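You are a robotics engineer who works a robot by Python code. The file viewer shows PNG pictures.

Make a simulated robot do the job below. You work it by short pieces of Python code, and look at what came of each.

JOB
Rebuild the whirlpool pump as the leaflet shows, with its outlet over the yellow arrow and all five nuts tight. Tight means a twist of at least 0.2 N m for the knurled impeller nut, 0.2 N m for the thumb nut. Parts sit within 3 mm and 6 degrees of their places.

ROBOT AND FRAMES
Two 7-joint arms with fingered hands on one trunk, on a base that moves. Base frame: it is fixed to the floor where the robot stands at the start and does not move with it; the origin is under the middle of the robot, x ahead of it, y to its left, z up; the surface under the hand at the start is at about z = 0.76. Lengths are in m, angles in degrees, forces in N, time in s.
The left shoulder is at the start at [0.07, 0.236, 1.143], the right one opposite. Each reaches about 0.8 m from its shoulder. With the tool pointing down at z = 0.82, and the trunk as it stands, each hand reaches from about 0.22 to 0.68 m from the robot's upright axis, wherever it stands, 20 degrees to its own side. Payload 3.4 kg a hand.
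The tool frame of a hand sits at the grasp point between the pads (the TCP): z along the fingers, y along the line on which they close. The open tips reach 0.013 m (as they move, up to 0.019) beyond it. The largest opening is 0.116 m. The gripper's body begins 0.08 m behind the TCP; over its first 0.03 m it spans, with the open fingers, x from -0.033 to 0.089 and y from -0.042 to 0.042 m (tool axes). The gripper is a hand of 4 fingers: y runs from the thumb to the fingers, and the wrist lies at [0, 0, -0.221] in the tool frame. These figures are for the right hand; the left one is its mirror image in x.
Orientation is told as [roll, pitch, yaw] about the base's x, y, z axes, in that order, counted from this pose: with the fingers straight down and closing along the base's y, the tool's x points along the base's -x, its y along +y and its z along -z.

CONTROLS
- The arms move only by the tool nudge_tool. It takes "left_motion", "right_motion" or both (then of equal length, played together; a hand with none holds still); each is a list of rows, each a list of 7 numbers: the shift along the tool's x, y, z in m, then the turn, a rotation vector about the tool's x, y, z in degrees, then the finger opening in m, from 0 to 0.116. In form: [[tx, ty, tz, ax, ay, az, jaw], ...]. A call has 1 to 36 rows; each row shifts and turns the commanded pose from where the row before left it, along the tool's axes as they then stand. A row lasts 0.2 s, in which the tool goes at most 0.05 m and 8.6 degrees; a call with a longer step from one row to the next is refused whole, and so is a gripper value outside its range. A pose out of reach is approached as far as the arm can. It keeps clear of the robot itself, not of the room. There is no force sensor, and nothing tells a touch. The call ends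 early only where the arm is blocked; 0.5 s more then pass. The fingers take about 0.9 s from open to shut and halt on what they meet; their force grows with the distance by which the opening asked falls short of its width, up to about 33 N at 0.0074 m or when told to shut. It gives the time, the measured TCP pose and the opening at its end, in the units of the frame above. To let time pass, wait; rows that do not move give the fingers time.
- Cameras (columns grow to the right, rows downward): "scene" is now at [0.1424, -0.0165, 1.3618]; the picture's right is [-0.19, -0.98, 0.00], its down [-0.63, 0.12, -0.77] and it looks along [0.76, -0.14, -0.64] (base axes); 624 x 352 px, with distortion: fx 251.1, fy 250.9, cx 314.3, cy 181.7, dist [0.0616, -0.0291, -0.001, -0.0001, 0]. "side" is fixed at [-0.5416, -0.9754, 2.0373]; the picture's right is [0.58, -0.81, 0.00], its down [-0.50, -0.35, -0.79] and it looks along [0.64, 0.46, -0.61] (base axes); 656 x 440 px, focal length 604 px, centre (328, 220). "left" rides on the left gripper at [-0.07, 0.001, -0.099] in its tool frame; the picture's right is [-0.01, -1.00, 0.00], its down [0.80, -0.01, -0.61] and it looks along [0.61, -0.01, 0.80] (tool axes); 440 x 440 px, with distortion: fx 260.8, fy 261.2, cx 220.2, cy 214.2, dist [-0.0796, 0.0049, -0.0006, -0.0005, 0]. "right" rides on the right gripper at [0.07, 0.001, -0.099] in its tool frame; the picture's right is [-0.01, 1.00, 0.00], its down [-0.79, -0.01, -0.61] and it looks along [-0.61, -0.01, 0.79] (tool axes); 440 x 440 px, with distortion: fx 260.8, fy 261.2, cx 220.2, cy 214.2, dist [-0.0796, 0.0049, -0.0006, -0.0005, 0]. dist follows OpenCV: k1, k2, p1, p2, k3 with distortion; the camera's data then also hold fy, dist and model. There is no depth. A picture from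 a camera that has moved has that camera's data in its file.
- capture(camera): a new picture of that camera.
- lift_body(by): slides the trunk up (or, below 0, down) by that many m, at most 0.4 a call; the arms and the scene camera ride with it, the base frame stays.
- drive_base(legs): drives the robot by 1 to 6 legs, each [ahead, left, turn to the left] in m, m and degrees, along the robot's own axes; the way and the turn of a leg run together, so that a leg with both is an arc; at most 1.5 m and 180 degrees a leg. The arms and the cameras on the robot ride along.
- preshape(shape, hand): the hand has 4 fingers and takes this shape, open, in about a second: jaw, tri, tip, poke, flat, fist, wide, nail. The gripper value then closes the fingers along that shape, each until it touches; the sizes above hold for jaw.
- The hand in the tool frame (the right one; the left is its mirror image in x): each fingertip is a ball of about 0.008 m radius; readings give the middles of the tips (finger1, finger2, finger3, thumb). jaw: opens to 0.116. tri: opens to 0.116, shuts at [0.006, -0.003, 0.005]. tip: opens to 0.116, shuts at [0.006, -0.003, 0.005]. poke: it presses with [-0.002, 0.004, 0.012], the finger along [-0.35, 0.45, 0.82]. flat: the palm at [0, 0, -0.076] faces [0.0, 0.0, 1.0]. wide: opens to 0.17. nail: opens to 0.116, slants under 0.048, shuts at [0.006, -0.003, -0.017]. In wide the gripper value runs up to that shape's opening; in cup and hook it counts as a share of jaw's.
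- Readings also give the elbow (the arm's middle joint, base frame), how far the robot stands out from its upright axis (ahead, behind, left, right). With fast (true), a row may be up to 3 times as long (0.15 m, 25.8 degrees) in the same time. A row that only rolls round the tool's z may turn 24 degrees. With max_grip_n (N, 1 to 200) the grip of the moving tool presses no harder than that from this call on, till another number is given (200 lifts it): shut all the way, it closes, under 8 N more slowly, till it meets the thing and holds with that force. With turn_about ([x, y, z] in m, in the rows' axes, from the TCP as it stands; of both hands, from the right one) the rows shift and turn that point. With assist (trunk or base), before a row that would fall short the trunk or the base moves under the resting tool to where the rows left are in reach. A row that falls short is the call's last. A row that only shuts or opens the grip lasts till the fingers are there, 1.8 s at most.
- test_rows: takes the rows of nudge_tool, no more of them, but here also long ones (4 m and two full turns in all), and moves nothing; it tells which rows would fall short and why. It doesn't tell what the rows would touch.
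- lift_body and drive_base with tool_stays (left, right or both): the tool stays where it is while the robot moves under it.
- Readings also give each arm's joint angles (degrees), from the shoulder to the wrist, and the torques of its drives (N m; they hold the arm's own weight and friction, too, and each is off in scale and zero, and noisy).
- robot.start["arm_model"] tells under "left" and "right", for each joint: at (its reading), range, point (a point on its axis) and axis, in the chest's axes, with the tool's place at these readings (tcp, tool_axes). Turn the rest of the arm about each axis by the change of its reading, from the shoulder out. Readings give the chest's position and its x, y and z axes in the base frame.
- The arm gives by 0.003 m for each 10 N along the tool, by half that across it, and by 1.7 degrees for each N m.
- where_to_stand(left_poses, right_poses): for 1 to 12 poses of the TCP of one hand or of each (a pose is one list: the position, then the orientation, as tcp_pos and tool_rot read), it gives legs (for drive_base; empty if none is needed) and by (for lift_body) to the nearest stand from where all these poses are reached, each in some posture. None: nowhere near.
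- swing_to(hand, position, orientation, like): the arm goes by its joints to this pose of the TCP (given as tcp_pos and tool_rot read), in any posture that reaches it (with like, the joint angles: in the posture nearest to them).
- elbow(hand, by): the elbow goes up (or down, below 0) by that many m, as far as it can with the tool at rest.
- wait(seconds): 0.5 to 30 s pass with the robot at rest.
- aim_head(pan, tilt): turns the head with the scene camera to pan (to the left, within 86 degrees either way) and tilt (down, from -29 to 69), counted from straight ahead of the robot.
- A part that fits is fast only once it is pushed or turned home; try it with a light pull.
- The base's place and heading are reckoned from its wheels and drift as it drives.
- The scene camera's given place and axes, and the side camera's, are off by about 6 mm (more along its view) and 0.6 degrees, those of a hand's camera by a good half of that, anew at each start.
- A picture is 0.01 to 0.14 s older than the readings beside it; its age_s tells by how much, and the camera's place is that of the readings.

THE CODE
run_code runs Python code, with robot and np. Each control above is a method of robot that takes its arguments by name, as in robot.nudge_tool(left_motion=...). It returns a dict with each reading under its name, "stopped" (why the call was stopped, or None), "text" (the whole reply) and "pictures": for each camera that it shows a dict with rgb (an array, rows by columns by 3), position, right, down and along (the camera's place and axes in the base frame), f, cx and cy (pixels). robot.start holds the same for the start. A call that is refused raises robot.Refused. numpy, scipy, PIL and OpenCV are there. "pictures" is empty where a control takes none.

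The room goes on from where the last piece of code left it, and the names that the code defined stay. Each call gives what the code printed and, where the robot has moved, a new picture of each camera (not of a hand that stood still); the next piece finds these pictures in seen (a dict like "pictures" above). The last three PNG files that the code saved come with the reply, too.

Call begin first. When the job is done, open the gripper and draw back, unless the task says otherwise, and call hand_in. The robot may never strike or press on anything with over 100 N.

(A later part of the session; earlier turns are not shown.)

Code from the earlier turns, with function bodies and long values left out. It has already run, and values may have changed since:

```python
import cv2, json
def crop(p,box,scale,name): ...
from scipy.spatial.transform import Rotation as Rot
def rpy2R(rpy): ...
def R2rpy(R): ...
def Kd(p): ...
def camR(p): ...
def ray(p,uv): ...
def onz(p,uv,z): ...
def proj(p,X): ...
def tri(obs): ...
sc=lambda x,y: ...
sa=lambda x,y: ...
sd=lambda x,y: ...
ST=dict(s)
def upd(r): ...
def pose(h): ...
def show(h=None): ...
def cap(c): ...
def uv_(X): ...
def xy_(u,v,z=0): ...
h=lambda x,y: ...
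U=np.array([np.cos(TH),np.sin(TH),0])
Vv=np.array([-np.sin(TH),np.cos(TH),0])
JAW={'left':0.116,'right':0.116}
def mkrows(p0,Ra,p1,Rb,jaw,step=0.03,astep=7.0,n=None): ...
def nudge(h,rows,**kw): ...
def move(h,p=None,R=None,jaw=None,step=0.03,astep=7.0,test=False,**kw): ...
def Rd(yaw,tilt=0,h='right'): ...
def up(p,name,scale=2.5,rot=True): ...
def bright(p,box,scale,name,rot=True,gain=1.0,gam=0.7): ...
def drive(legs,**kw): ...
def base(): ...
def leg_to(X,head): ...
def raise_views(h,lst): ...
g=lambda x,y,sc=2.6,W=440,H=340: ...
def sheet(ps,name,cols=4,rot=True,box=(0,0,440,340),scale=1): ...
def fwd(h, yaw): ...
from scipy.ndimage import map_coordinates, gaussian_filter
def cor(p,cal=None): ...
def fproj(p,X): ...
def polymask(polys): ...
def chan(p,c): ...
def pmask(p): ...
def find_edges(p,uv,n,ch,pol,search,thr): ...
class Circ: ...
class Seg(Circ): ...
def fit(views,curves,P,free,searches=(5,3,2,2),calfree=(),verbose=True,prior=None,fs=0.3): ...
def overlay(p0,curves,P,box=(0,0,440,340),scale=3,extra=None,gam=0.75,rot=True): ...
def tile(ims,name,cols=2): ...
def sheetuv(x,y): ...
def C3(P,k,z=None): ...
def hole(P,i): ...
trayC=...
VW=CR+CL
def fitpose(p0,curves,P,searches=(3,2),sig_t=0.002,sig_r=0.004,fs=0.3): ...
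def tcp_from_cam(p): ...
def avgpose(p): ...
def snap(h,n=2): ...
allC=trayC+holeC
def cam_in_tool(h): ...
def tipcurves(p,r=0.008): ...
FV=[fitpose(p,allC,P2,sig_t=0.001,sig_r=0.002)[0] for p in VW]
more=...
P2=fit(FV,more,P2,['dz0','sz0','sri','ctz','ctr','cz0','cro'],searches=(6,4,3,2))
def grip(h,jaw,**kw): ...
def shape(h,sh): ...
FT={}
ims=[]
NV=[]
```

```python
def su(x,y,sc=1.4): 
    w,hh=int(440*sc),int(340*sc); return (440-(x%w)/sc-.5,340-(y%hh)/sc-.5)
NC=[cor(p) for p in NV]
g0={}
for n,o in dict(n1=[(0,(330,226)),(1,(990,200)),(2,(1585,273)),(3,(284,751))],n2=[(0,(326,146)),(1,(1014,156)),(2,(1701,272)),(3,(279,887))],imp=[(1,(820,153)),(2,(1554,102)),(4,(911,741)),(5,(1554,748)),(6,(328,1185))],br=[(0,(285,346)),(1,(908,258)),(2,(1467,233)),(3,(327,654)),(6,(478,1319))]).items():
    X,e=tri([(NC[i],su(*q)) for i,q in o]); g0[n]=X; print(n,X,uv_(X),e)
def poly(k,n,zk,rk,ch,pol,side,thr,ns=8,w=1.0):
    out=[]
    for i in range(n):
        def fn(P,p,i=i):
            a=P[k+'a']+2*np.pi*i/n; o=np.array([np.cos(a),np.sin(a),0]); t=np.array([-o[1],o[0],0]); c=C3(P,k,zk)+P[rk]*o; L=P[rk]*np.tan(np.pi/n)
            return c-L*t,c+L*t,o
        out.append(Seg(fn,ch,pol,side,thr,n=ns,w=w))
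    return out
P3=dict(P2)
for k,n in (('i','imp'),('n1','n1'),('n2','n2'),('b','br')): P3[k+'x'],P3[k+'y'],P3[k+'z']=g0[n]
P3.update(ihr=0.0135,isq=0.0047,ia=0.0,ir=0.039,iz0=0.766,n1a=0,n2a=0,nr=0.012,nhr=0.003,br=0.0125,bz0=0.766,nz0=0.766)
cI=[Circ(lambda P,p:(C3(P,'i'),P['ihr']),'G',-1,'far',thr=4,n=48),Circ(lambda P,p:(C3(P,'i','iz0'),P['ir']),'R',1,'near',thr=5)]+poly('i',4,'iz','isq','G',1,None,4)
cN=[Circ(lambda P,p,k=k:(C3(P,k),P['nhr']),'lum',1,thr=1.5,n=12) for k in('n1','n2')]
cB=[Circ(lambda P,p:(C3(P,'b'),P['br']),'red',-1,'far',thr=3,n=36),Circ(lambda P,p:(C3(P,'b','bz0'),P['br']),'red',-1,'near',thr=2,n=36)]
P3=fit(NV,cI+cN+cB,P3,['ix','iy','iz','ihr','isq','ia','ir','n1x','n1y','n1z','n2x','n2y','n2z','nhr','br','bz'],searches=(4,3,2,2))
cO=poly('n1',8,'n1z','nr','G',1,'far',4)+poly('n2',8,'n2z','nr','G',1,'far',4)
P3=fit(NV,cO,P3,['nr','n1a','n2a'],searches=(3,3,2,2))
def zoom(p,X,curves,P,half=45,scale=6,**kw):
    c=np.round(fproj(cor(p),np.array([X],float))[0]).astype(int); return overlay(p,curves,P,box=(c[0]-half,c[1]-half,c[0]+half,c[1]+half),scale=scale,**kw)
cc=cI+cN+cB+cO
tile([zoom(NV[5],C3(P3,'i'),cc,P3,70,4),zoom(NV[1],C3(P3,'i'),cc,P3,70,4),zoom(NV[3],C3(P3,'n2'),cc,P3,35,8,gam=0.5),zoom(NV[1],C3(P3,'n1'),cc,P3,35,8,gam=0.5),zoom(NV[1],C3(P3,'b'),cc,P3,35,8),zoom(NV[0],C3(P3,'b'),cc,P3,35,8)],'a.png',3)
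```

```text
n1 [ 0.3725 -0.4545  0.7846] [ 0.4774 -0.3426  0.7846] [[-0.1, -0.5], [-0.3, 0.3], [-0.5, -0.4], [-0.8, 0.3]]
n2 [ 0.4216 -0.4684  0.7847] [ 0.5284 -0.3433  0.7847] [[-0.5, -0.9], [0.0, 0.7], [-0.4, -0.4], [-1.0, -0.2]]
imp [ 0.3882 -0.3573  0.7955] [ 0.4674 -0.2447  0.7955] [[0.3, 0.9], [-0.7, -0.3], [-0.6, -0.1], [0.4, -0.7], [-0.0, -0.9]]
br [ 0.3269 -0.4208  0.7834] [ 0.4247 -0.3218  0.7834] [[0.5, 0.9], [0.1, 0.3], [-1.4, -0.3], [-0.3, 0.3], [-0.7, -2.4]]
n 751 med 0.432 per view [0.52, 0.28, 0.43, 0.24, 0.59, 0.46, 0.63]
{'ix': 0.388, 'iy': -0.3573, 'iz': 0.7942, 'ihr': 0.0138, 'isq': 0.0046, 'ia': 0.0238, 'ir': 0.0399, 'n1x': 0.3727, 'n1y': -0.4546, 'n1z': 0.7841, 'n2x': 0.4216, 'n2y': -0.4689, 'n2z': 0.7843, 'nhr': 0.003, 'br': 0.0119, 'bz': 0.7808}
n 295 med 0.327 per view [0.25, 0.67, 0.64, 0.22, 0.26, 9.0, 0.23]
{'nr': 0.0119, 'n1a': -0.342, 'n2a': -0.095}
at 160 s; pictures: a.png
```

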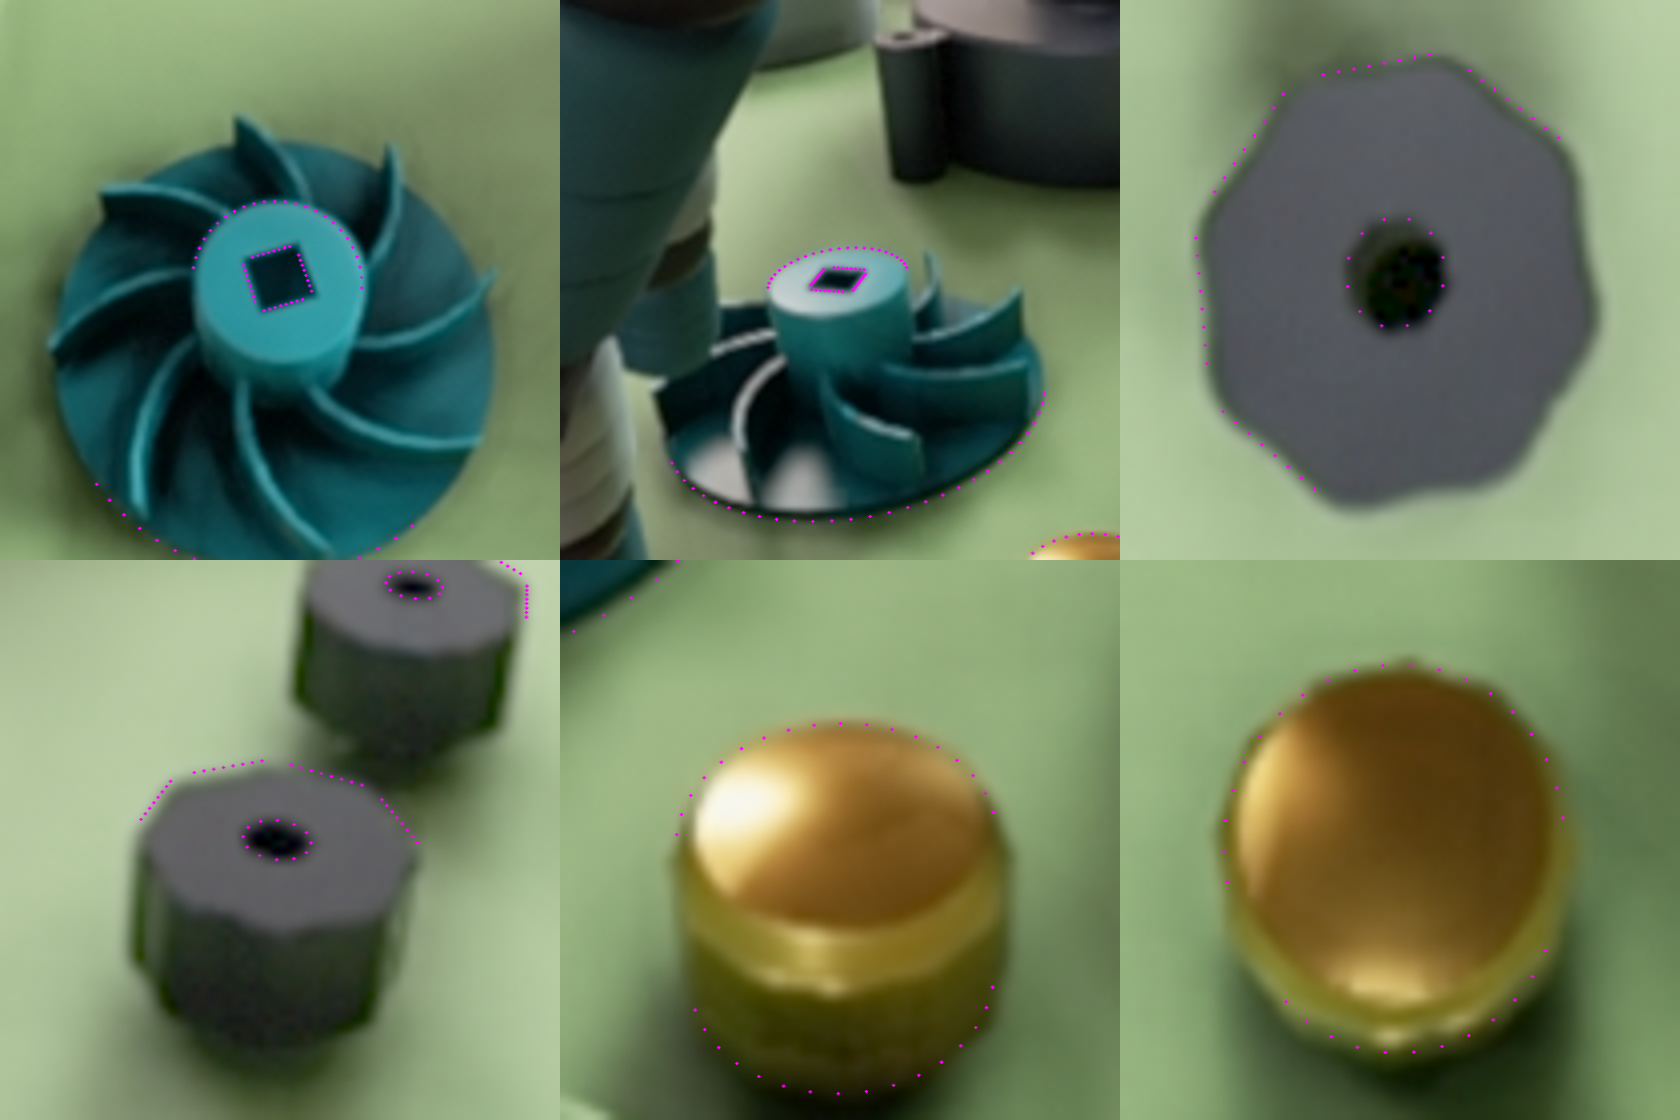

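```python
def ortho(p,c,z,half=0.1,res=0.0003,grid=0.01,gam=0.8,ax=None):
    p=cor(p); n=int(2*half/res); t=(np.arange(n)+.5)*res-half
    a,b=(U,Vv) if ax is None else ax
    X=np.array([c[0],c[1],z])-t[:,None,None]*a-t[None,:,None]*b
    uv=fproj(p,X.reshape(-1,3)).reshape(n,n,2).astype(np.float32)
    im=cv2.remap(((p['rgb']/255.)**gam*255).astype(np.uint8),uv[...,0],uv[...,1],cv2.INTER_CUBIC)
    if grid:
        ov=im.copy()
        for k in range(-int(half/grid),int(half/grid)+1):
            x=int(round((k*grid+half)/res-.5)); col=(255,255,0) if k==0 else (255,255,255)
            cv2.line(ov,(x,0),(x,n),col,1);cv2.line(ov,(0,x),(n,x),col,1)
        im=cv2.addWeighted(im,0.75,ov,0.25,0)
    return im
tile([ortho(FV[18],C3(P3,'o'),0.775,0.11),ortho(FV[17],C3(P3,'o'),0.775,0.11),ortho(FV[19],C3(P3,'d'),P3['dz'],0.11),ortho(FV[12],C3(P3,'d'),P3['dz'],0.11)],'a.png')
def markang(p,c,z,r0=0.044,r1=0.054):
    p=cor(p); th=np.radians(np.arange(0,360,0.25)); out=0
    for r in np.linspace(r0,r1,6):
        uv=fproj(p,np.c_[c[0]+r*np.cos(th),c[1]+r*np.sin(th),0*th+z]); out=out+map_coordinates(chan(p,'yel'),[uv[:,1],uv[:,0]],order=1)/6
    w=np.clip(out-0.5*out.max(),0,None); return np.degrees(np.arctan2((w*np.sin(th)).sum(),(w*np.cos(th)).sum())),out.max()
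print([np.round(markang(FV[i],C3(P3,'d'),P3['dz']),1) for i in (12,13,14,15,18,19,20,23)])
print(uv_(C3(P3,'o')),uv_(C3(P3,'d')),uv_(base()[0]))
```

```text
[array([-67.6, 113.8]), array([-67.7, 111.6]), array([-67.7, 119. ]), array([-67.7, 130.9]), array([-67.6, 122.7]), array([-67.8, 123.3]), array([-67.8, 117.2]), array([-67.5, 114.3])]
[ 0.4995 -0.012   0.7786] [ 0.671  -0.0335  0.7981] [ 0.0778 -0.1319  0.    ]
at 160 s; pictures: a.png
```

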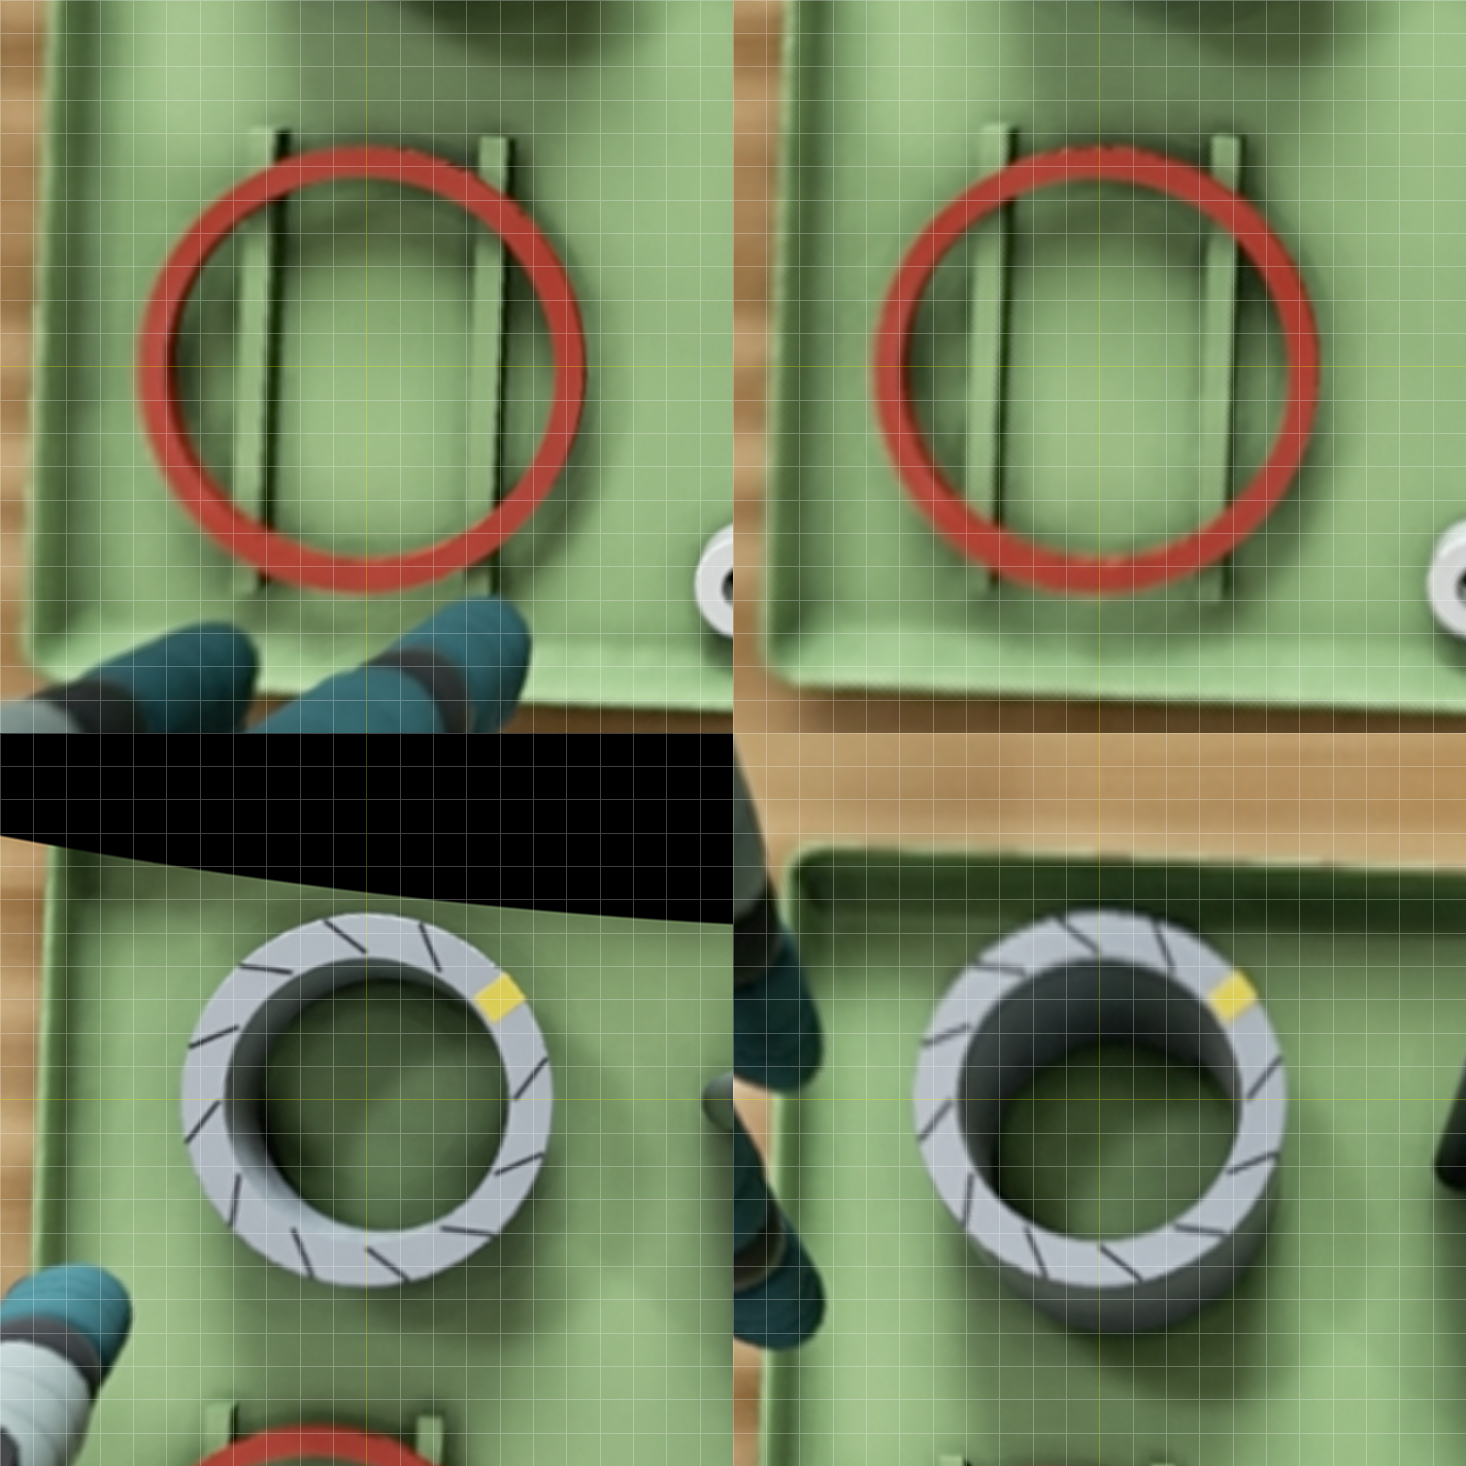

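```python
def tcp_of(q):
    t,Rm=cam_in_tool(q['hand']); R=camR(q)@Rm.T; return q['position']-R@t,R
move('right',xy_(0.58,-0.20,0.91),Rd(30))
allC2=allC+[more[3]]
def meas():
    p=snap('right',1); q,x,m=fitpose(p,allC2,P3,searches=(4,2),sig_t=0.002,sig_r=0.002); return tcp_of(q),p['tcp']
(t0_,R0_),rd=meas(); cum=np.zeros(3)
for d in [(0,0,0),(0,0,0),(0.0005,0,0),(0.0005,0,0),(0.001,0,0),(-0.001,0,0),(-0.001,0,0),(0,0.001,0),(0,0.001,0),(0,-0.002,0),(0,0,0.002),(0,0,0.02),(0,0,-0.022),(0,0,0)]:
    nudge('right',[[*d,0,0,0,0.116]]); cum+=d
    (t,R),rd=meas()
    print(cum*1e3,np.round(R0_.T@(t-t0_)*1e3,2),np.round(Rot.from_matrix(R0_.T@R).as_rotvec(degrees=True),2),'read',np.round(R0_.T@(rd[0]-t0_)*1e3,2),ST['time_s'],ST['chest position'][2])
```

```text
[0. 0. 0.] [-0.37 -0.    0.05] [ 0.02 -0.05  0.03] read [ 0.05 -0.04  0.39] 162.4 1.1393
[0. 0. 0.] [-0.01 -0.43 -0.32] [-0.   -0.07  0.01] read [ 0.45 -0.32 -0.01] 162.7 1.1393
[0.5 0.  0. ] [-0.04 -0.53 -0.29] [-0.   -0.06  0.03] read [ 0.44 -0.51  0.04] 163.1 1.1393
[1. 0. 0.] [ 1.02 -0.69  0.52] [ 0.02 -0.06  0.04] read [ 1.08 -0.09 -0.34] 163.6 1.1393
[2. 0. 0.] [2.29 0.22 0.84] [-0.01 -0.06  0.05] read [2.07 0.97 1.16] 164.3 1.1393
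[1. 0. 0.] [2.22 0.54 0.59] [ 0.01 -0.04  0.05] read [2.   1.11 1.01] 164.5 1.1393
[0. 0. 0.] [ 0.48 -0.3   0.92] [-0.02 -0.03  0.  ] read [ 0.34 -0.69  1.14] 165.2 1.1393
[0. 1. 0.] [1.21 0.71 0.9 ] [ 0.03 -0.07  0.04] read [1.35 0.74 0.53] 166.0 1.1393
[0. 2. 0.] [1.74 1.48 0.97] [-0.03 -0.06  0.01] read [1.43 1.48 0.68] 166.6 1.1393
[0. 0. 0.] [ 1.99 -0.21  1.38] [-0.03 -0.05  0.02] read [ 1.98 -0.31  1.65] 167.1 1.1393
[0. 0. 2.] [ 1.14 -0.75  2.98] [ 0.   -0.03 -0.  ] read [ 1.6  -1.29  3.29] 167.7 1.1393
[ 0.  0. 22.] [ 1.47  0.24 24.15] [-0.04  0.06  0.  ] read [ 1.04  0.72 24.77] 168.5 1.1393
[0. 0. 0.] [ 1.76 -0.02  0.74] [ 0.02 -0.11  0.04] read [ 1.64 -0.34  0.84] 169.2 1.1393
[0. 0. 0.] [1.51 0.28 0.69] [ 0.   -0.06  0.04] read [ 1.47 -0.    0.75] 169.5 1.1393
at 170 s; pictures: scene, right, side
```

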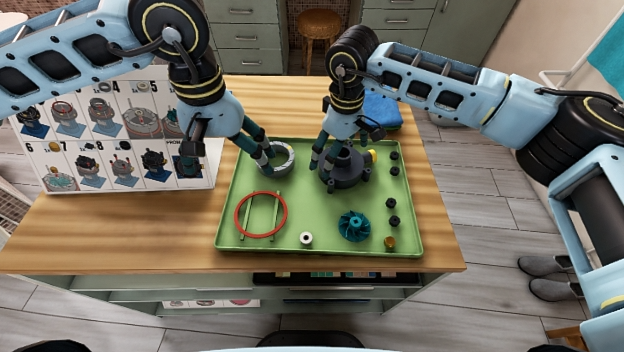

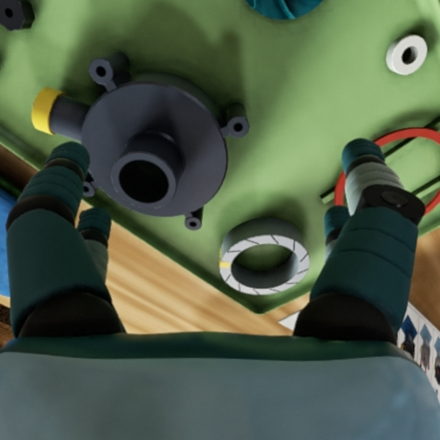

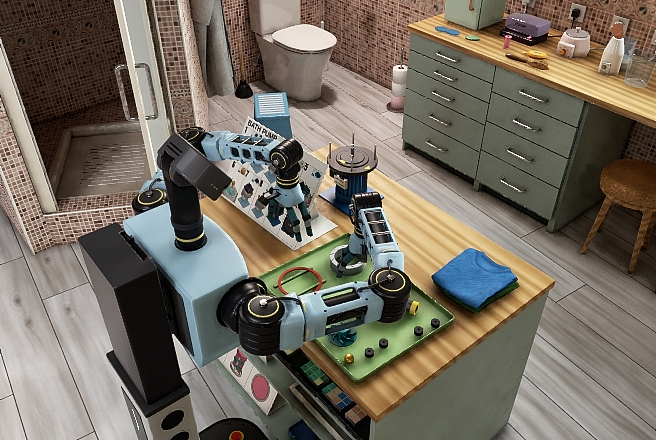

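```python
def rep(tag):
    (t,R),rd=meas()
    print(tag,np.round(R0_.T@(t-t0_)*1e3,2),np.round(Rot.from_matrix(R0_.T@R).as_rotvec(degrees=True),2),'read',np.round(R0_.T@(rd[0]-t0_)*1e3,2),ST['time_s'])
for i in range(3):
    upd(robot.wait(seconds=1.0)); rep('wait')
for i in range(6):
    nudge('right',[[0,0,0,0,0,0,0.116]]*3); rep('zero3')
for i in range(5):
    nudge('right',[[0,0,0.002,0,0,0,0.116]]*4+[[0,0,0,0,0,0,0.116]]*2); rep('down8')
    nudge('right',[[0,0,-0.002,0,0,0,0.116]]*4+[[0,0,0,0,0,0,0.116]]*2); rep('up8')
```

```text
wait [1.53 0.29 0.76] [ 0.01 -0.06  0.03] read [ 1.5  -0.04  0.86] 170.5
wait [1.54 0.3  0.79] [ 0.01 -0.06  0.03] read [ 1.5  -0.04  0.86] 171.5
wait [1.54 0.29 0.77] [ 0.01 -0.06  0.03] read [ 1.5  -0.04  0.86] 172.5
zero3 [1.53 0.25 0.8 ] [-0.   -0.06  0.03] read [ 1.5  -0.04  0.86] 173.2
zero3 [1.54 0.28 0.78] [ 0.01 -0.06  0.03] read [ 1.5  -0.04  0.86] 173.9
zero3 [1.54 0.28 0.8 ] [ 0.01 -0.06  0.03] read [ 1.5  -0.04  0.86] 174.6
zero3 [1.54 0.31 0.77] [ 0.02 -0.06  0.03] read [ 1.5  -0.04  0.86] 175.3
zero3 [1.53 0.28 0.79] [ 0.01 -0.06  0.03] read [ 1.5  -0.04  0.86] 176.0
zero3 [1.53 0.27 0.79] [ 0.01 -0.06  0.03] read [ 1.5  -0.04  0.86] 176.7
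down8 [2.49 0.3  8.64] [-0.02 -0.02  0.01] read [2.54 0.17 8.03] 178.0
up8 [1.34 0.36 0.47] [-0.01 -0.07  0.02] read [ 0.88 -0.31  0.2 ] 179.5
down8 [0.7  0.02 8.52] [-0.02 -0.03  0.01] read [-0.1  -0.6   9.46] 180.7
up8 [ 0.57 -0.41  0.45] [-0.   -0.06  0.03] read [ 0.88 -0.67  0.95] 182.0
down8 [1.68 1.28 8.15] [-0.03 -0.03  0.03] read [1.76 0.63 7.66] 183.3
up8 [ 0.98 -1.2  -0.12] [-0.02 -0.06  0.  ] read [ 0.68 -1.72  0.48] 184.7
down8 [ 0.43 -1.08  8.87] [-0.01 -0.04  0.  ] read [ 0.9  -1.56  9.56] 185.9
up8 [ 0.31 -0.52  0.51] [ 0.01 -0.06  0.03] read [-0.76 -0.81  0.58] 187.2
down8 [0.42 0.46 9.  ] [-0.01 -0.03  0.02] read [1.03 0.22 9.36] 188.6
up8 [ 0.72 -0.49  0.8 ] [-0.01 -0.08  0.02] read [0.88 0.25 0.62] 189.8
at 190 s; pictures: scene, side
```

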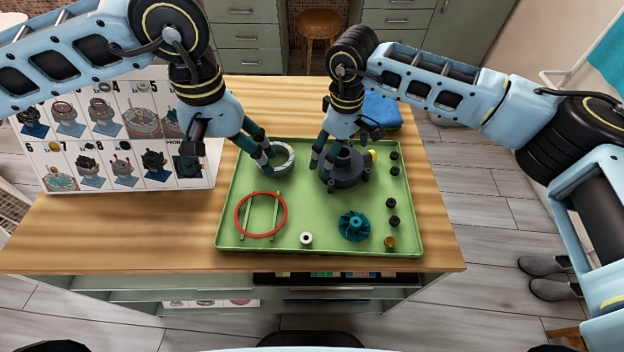

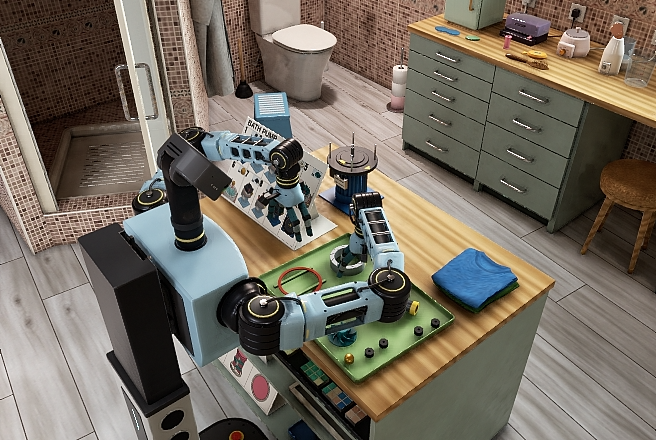

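```python
CMD={}
def sync(h=None):
    for hh in ([h] if h else ['left','right']): CMD[hh]=pose(hh)
def blend(h,t,R,a=0.5):
    p0,Ra=CMD[h]; CMD[h]=(p0+a*(t-p0),Ra@Rot.from_rotvec(a*Rot.from_matrix(Ra.T@R).as_rotvec()).as_matrix())
def integ(h,rows,ta=None):
    p,R=CMD[h]; ta=np.zeros(3) if ta is None else np.array(ta)
    for r in rows:
        q=p+R@ta+R@np.array(r[:3]); R=R@Rot.from_rotvec(r[3:6],degrees=True).as_matrix(); p=q-R@ta
    CMD[h]=(p,R)
def nudge(h,rows,a=0.0,**kw):
    r=None; rows=[[float(x) for x in q] for q in rows]
    for i in range(0,len(rows),36):
        r=robot.nudge_tool(**{h+'_motion':rows[i:i+36]},**kw);upd(r); integ(h,rows[i:i+36],kw.get('turn_about'))
        JAW[h]=rows[i:i+36][-1][6]
        if r.get('stopped'): sync(h); break
    if a: blend(h,*pose(h),a)
    return r
def lag(h):
    t,R=pose(h); p,Rc=CMD[h]; return np.round((t-p)*1e3,1),np.round(Rot.from_matrix(R@Rc.T).as_rotvec(degrees=True),2)
def move(h,p=None,R=None,jaw=None,step=0.03,astep=7.0,test=False,a=0.5,**kw):
    p0,Ra=CMD[h]
    if p is None:p=p0
    if R is None:R=Ra
    R=np.array(R,float)
    if R.shape==(3,):R=rpy2R(R)
    rows=mkrows(p0,Ra,p,R,JAW[h] if jaw is None else jaw,step,astep)
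    if test: return robot.test_rows(**{h+'_motion':rows})['text'].split('\n')[0]
    r=nudge(h,rows,**kw)
    p1,Rb=pose(h); e=p1-np.array(p); ea=np.degrees(np.linalg.norm(Rot.from_matrix(R.T@Rb).as_rotvec()))
    if np.linalg.norm(e)>0.003 or ea>1.0: print('move err',h,e,round(ea,1))
    if a: blend(h,p1,Rb,a)
    return r
def drive(legs,**kw):
    r=upd(robot.drive_base(legs=[[float(x) for x in l] for l in legs],**kw)); sync(); return r
def lift(by,**kw):
    r=upd(robot.lift_body(by=float(by),**kw)); sync(); return r
sync()
move('right',xy_(0.47,-0.36,0.97),Rd(20))
lift(-0.06)
Dc=C3(P3,'d'); yawD=112.3
shape('left','wide'); grip('left',0.135)
print(move('left',[Dc[0],Dc[1],0.791],Rd(yawD,0,'left'),test=True))
move('left',[Dc[0]-0.05,Dc[1],0.92],Rd(yawD,0,'left'))
move('left',[Dc[0],Dc[1],0.85],Rd(yawD,0,'left'))
show(); p=snap('left')
Pd=fit([p],trayC[:2],P3,['dx','dy','dz'],searches=(4,2)); print(C3(Pd,'d')-Dc)
```

```text
move err right [-0.0019 -0.0024 -0.0036] 0.4
every row is in reach
left [0.6399, -0.2061, 0.848] [0.1, -0.2, 112.2] open 0.1354 wide q [87.2, 15.9, -86.3, 56.2, -93.8, 91.0, 78.2]
right [0.3593, -0.4724, 0.9079] [0.3, 0.0, 20.0] open 0.1154 jaw q [89.4, 63.6, -79.6, 123.2, -84.9, 98.2, 114.2]
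base [0.041, -0.1475, -15.6] chest z 1.08 t 198.7
n 132 med 0.166 per view [0.17]
{'dx': 0.6399, 'dy': -0.2063, 'dz': 0.7985}
[ 0.0004 -0.0003  0.0004]
at 199 s; pictures: scene, right, left, side
```

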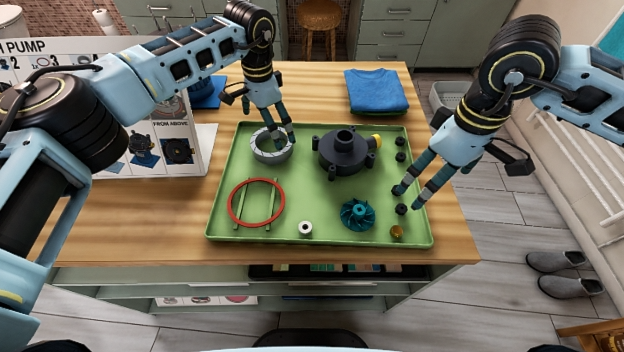

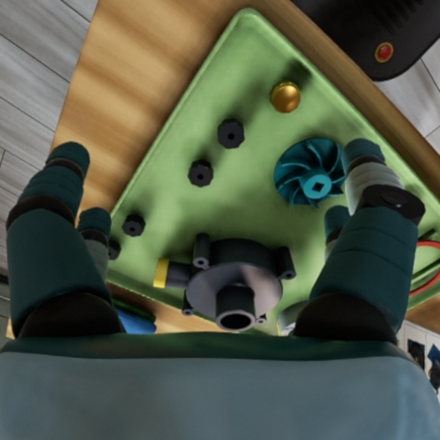

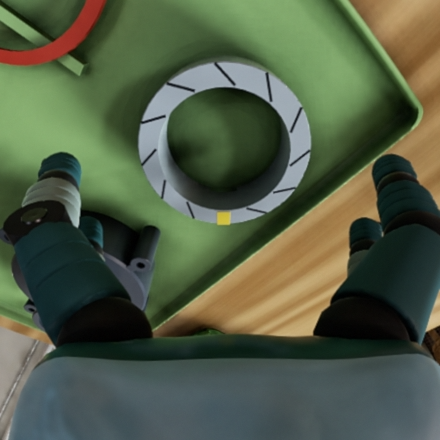

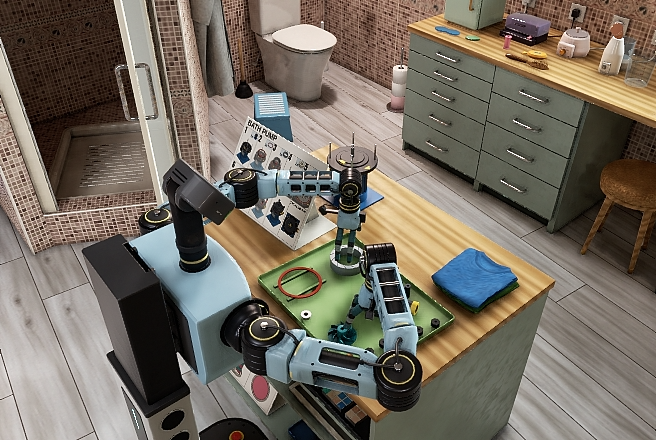

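```python
move('left',[Dc[0],Dc[1],0.791],Rd(yawD,0,'left'),step=0.012)
print(lag('left'))
grip('left',0.0,max_grip_n=20)
print(ST['left_opening'],ST['left_fingertips'],lag('left'))
pg=snap('left')
move('left',[Dc[0],Dc[1],0.83],step=0.008)
print(ST['left_opening'],ST['left_fingertips'],lag('left'))
pl=snap('left'); sheet([pg,pl],'a.png',cols=2,scale=2)
```

```text
(array([-0.3, -0.2,  1. ]), array([-0.03, -0.07,  0.  ]))
0.1016 [[-0.0188, 0.0583, 0.0044], [0.0194, 0.0582, 0.0054], [0.0182, -0.0583, 0.0047], [-0.0196, -0.0574, 0.0048]] (array([-0.3, -0.1,  1. ]), array([-0.03, -0.07,  0.  ]))
0.1016 [[-0.0188, 0.0583, 0.0044], [0.0194, 0.0582, 0.0054], [0.0182, -0.0585, 0.0056], [-0.0196, -0.0574, 0.0048]] (array([-0.2, -0.2,  0.2]), array([-0.01, -0.03,  0.  ]))
at 203 s; pictures: scene, left, side, a.png
```

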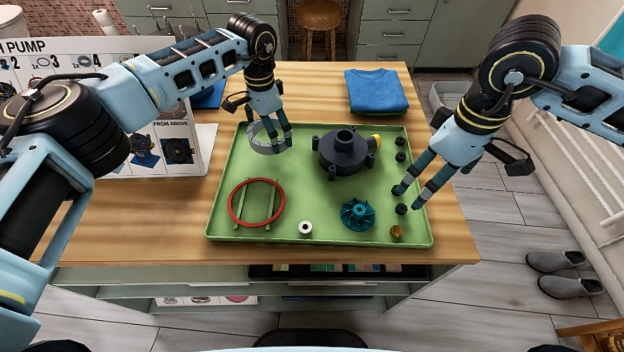

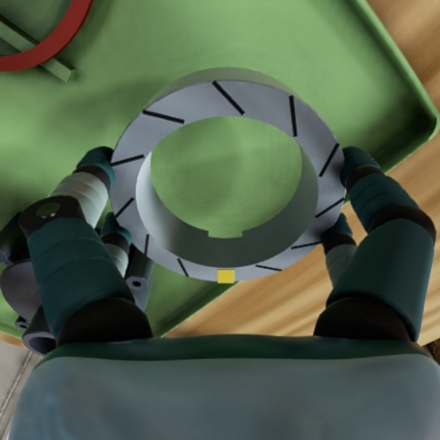

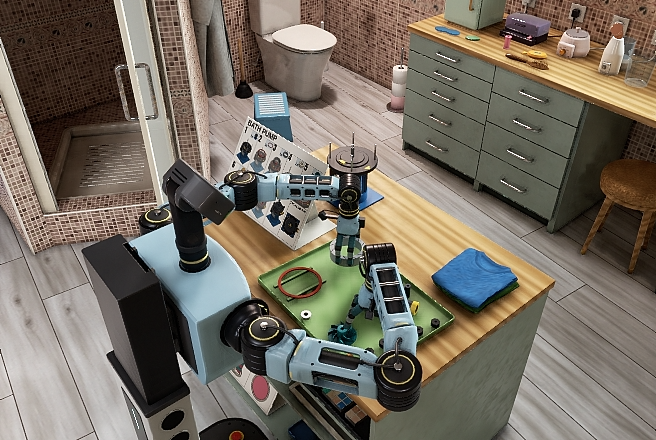

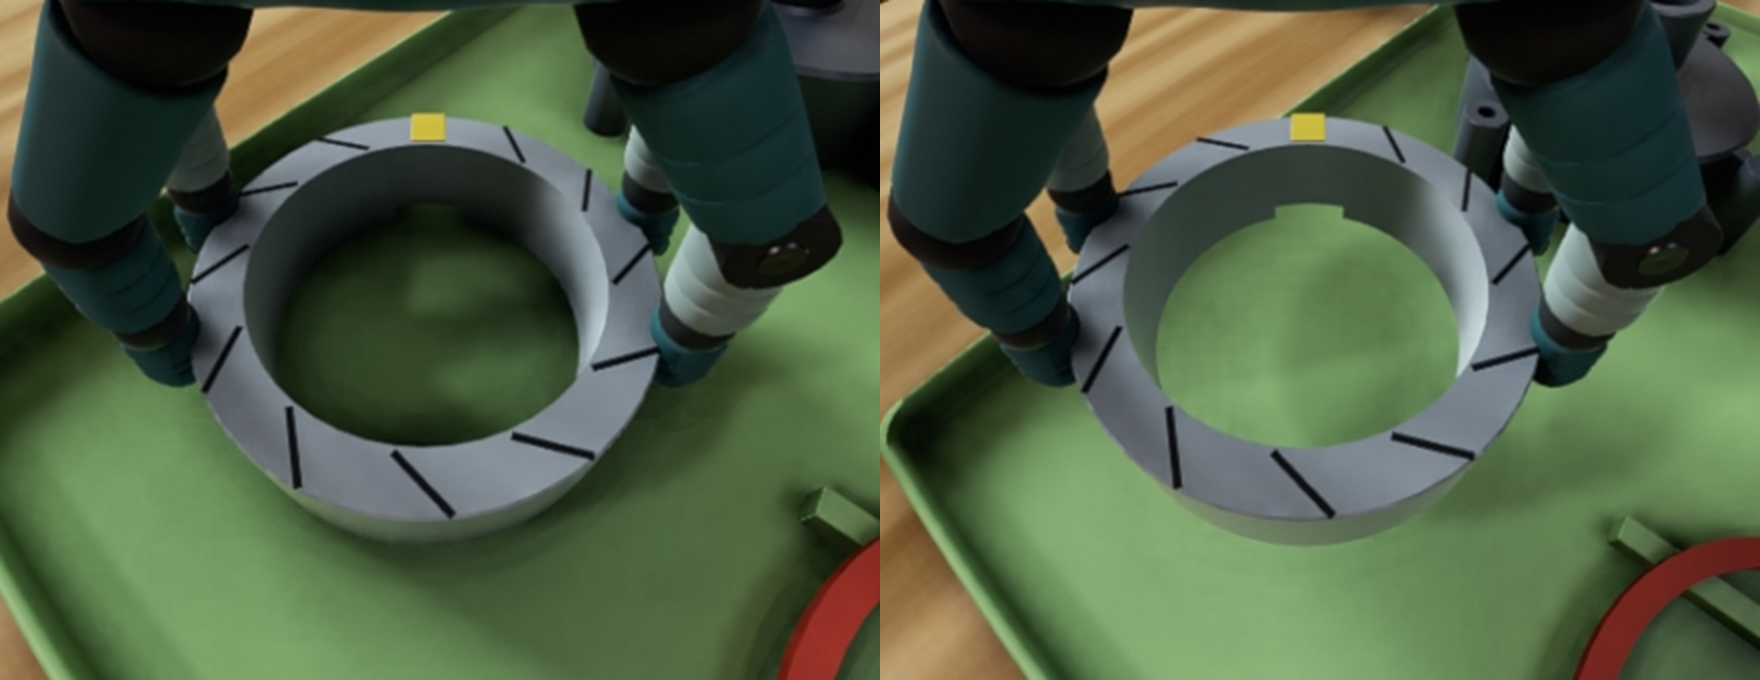

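```python
move('left',[Dc[0]-0.03,Dc[1],0.93],step=0.02)
move('left',xy_(0.43,0.19,0.95),Rd(150,0,'left'),step=0.02)
Oc=C3(P3,'o')
shape('right','wide'); grip('right',0.146)
print(move('right',[Oc[0],Oc[1],0.781],Rd(0),test=True))
move('right',[Oc[0],Oc[1],0.92],Rd(0))
move('right',[Oc[0],Oc[1],0.82],Rd(0))
show(); p=snap('right')
Po=fit([p],trayC[3:7],P3,['ox','oy'],searches=(4,2)); print(C3(Po,'o')-Oc, ST['right_fingertips'])
```

```text
every row is in reach
move err right [0.0038 0.0032 0.0008] 0.4
left [0.4624, 0.0711, 0.9487] [0.4, 0.1, 150.1] open 0.1027 wide q [92.1, 86.6, -73.2, 128.5, -77.8, 104.4, 119.4]
right [0.4794, -0.1405, 0.8193] [-0.1, 0.1, -0.3] open 0.1457 wide q [85.4, -8.6, -91.9, 70.7, -94.1, 87.3, 153.8]
base [0.041, -0.1475, -15.6] chest z 1.0798 t 216.9
n 123 med 0.314 per view [0.31]
{'ox': 0.4786, 'oy': -0.1411}
[-0.0008 -0.0002  0.    ] [[0.0188, 0.0803, -0.0052], [-0.0194, 0.0812, -0.0037], [-0.0193, -0.0799, -0.0043], [0.0186, -0.0808, -0.0044]]
at 217 s; pictures: scene, right, left, side
```

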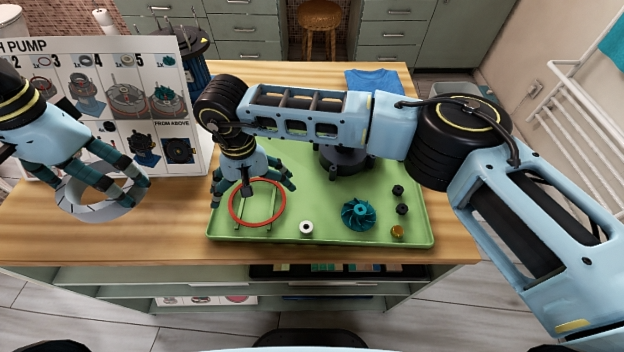

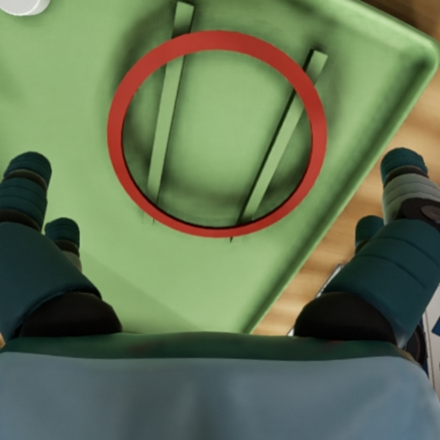

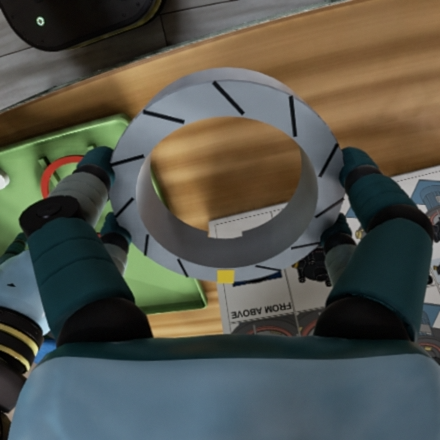

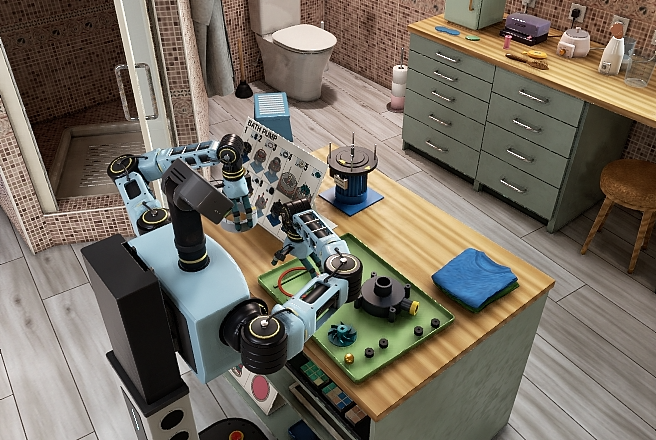

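```python
move('right',[Oc[0],Oc[1],0.80],Rd(-8),jaw=0.139,step=0.01)
move('right',[Oc[0],Oc[1],0.781],Rd(-8),step=0.006)
print(lag('right'),ST['right_fingertips'])
grip('right',0.0,max_grip_n=10)
print(ST['right_opening'],ST['right_fingertips'],lag('right'))
pg=snap('right')
move('right',[Oc[0],Oc[1],0.805],step=0.006)
print(ST['right_opening'],ST['right_fingertips'],lag('right'))
pl2=snap('right'); sheet([pg,pl2],'a.png',cols=2,scale=2)
```

```text
(array([0.2, 0.5, 0.5]), array([ 0.03, -0.16,  0.1 ])) [[0.0191, 0.0768, -0.0019], [-0.0194, 0.0774, -0.002], [-0.0189, -0.077, -0.0022], [0.0187, -0.0771, -0.0021]]
0.11 [[0.0193, 0.0609, 0.0063], [-0.0186, 0.0612, 0.0061], [-0.0184, -0.0618, 0.0055], [0.0185, -0.0625, 0.0051]] (array([-0.3, -0.8,  8.2]), array([ 0.3 , -0.39,  0.1 ]))
0.0716 [[0.0187, 0.0395, 0.0046], [-0.0194, 0.0446, 0.0047], [-0.019, -0.0414, 0.005], [0.0196, -0.0444, 0.0046]] (array([-0.1, -0.5,  0.4]), array([ 0.01, -0.08,  0.05]))
at 223 s; pictures: scene, right, side, a.png
```

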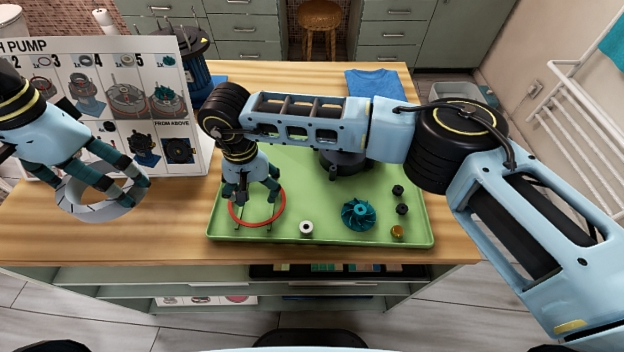

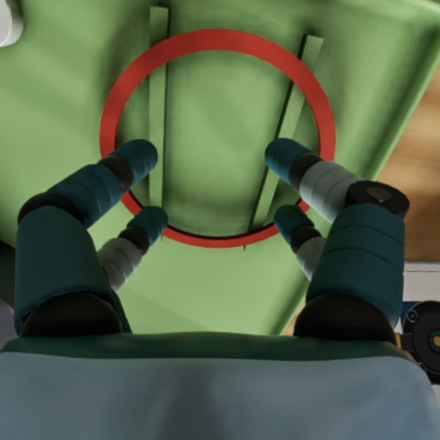

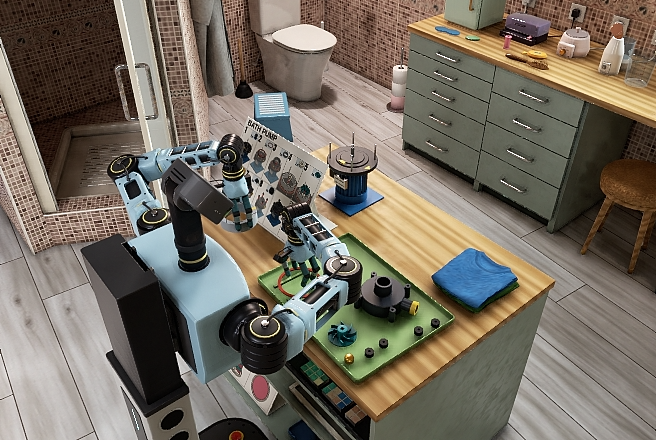

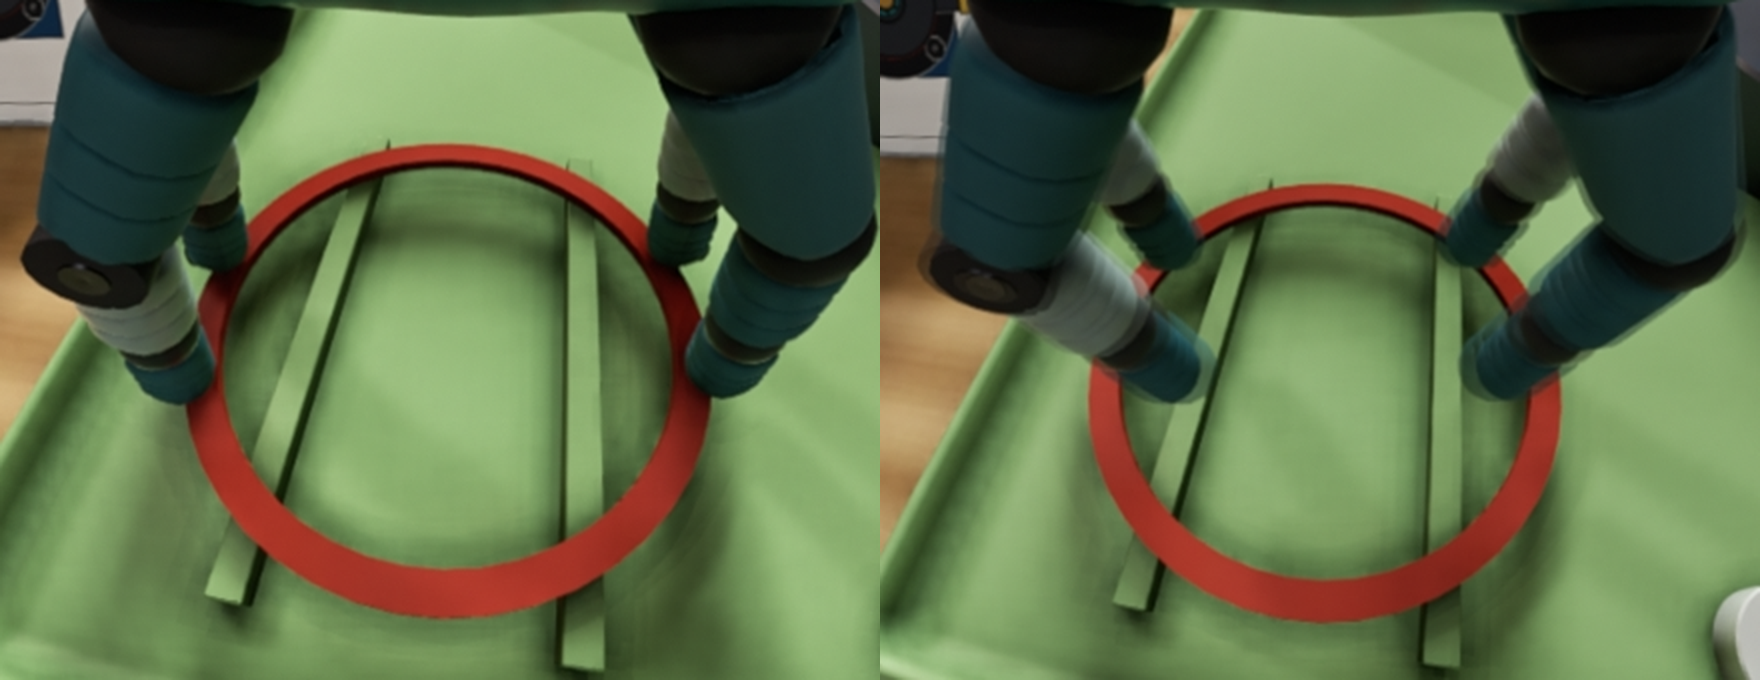

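```python
grip('right',0.139); upd(robot.wait(seconds=0.5))
p=snap('right'); Po=fit([p],trayC[3:7],P3,['ox','oy'],searches=(5,3,2)); print(C3(Po,'o')-Oc, ST['right_opening'])
P3.update(ox=Po['ox'],oy=Po['oy']); Oc=C3(P3,'o')
move('right',[Oc[0],Oc[1],0.780],Rd(-8),step=0.006)
for z in [0.777,0.775,0.773,0.771,0.769,0.767,0.765]:
    move('right',[Oc[0],Oc[1],z],step=0.002,a=0)
    p=snap('right',1); q,x,m=fitpose(p,trayC[3:7],P3,searches=(4,2),sig_t=0.003,sig_r=0.002); t,R=tcp_of(q)
    print(z,'img z',round(t[2],4),'read',round(p['tcp'][0][2],4),'tipz',np.round(p['tips'][:,2].mean(),4),ST['right_joint torques'],round(m,2))
    if p['tcp'][0][2]-z>0.003: break
move('right',[Oc[0],Oc[1],0.778],step=0.003,a=0)
```

```text
n 123 med 0.483 per view [0.48]
{'ox': 0.4793, 'oy': -0.1402}
[-0.0001  0.0007  0.    ] 0.1386
move err right [ 0.0005 -0.003  -0.0001] 0.3
0.777 img z 0.7778 read 0.7773 tipz -0.0025 [13.75, -1.94, 5.56, -1.13, 0.02, 0.1, -0.23] 0.15
0.775 img z 0.7751 read 0.7745 tipz -0.0025 [13.55, -1.55, 5.25, -0.26, 0.0, 0.09, -0.26] 0.14
0.773 img z 0.7738 read 0.7737 tipz -0.0025 [13.96, -1.68, 4.86, -0.44, 0.03, 0.08, -0.23] 0.17
0.771 img z 0.7717 read 0.772 tipz -0.0025 [13.42, -2.15, 5.34, -1.23, 0.01, 0.04, -0.27] 0.16
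0.769 img z 0.7697 read 0.7693 tipz -0.0024 [13.19, -2.64, 4.95, -0.61, 0.05, -0.13, -0.21] 0.19
0.767 img z 0.7694 read 0.769 tipz -0.0025 [12.92, -2.15, 3.91, -1.05, -0.15, -0.07, -0.23] 0.16
move err right [ 0.0006 -0.0006  0.0044] 0.1
0.765 img z 0.7689 read 0.7689 tipz -0.0031 [11.59, -1.23, 3.55, -0.87, -0.22, -0.15, -0.15] 0.16
at 236 s; pictures: scene, right, side
```

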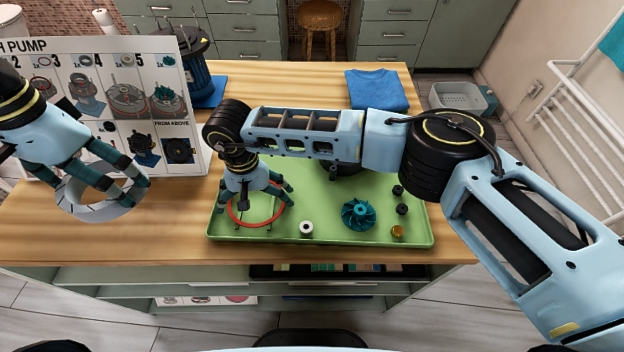

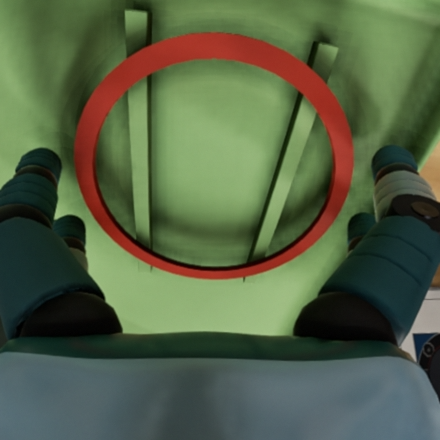

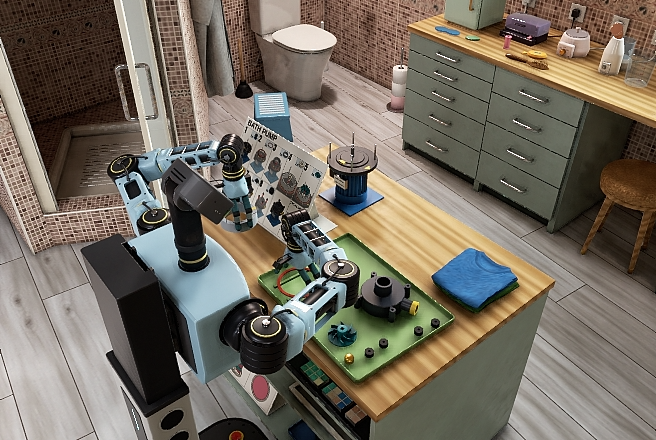

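```python
move('right',[Oc[0],Oc[1],0.7768],step=0.003,a=0); print(lag('right'))
grip('right',0.118,max_grip_n=8); upd(robot.wait(seconds=0.6))
print(ST['right_opening'],ST['right_fingertips'],lag('right'))
pg=snap('right'); sheet([pg],'a.png',cols=1,scale=3)
```

```text
(array([-0.6,  1.4,  1.9]), array([-0.1 ,  0.01, -0.1 ]))
0.1269 [[0.0189, 0.0684, 0.0029], [-0.0191, 0.0678, 0.0042], [-0.019, -0.0699, 0.002], [0.0188, -0.0709, 0.0015]] (array([0.3, 0.9, 2.3]), array([-0.01, -0.1 ,  0.  ]))
at 239 s; pictures: scene, right, side, a.png
```

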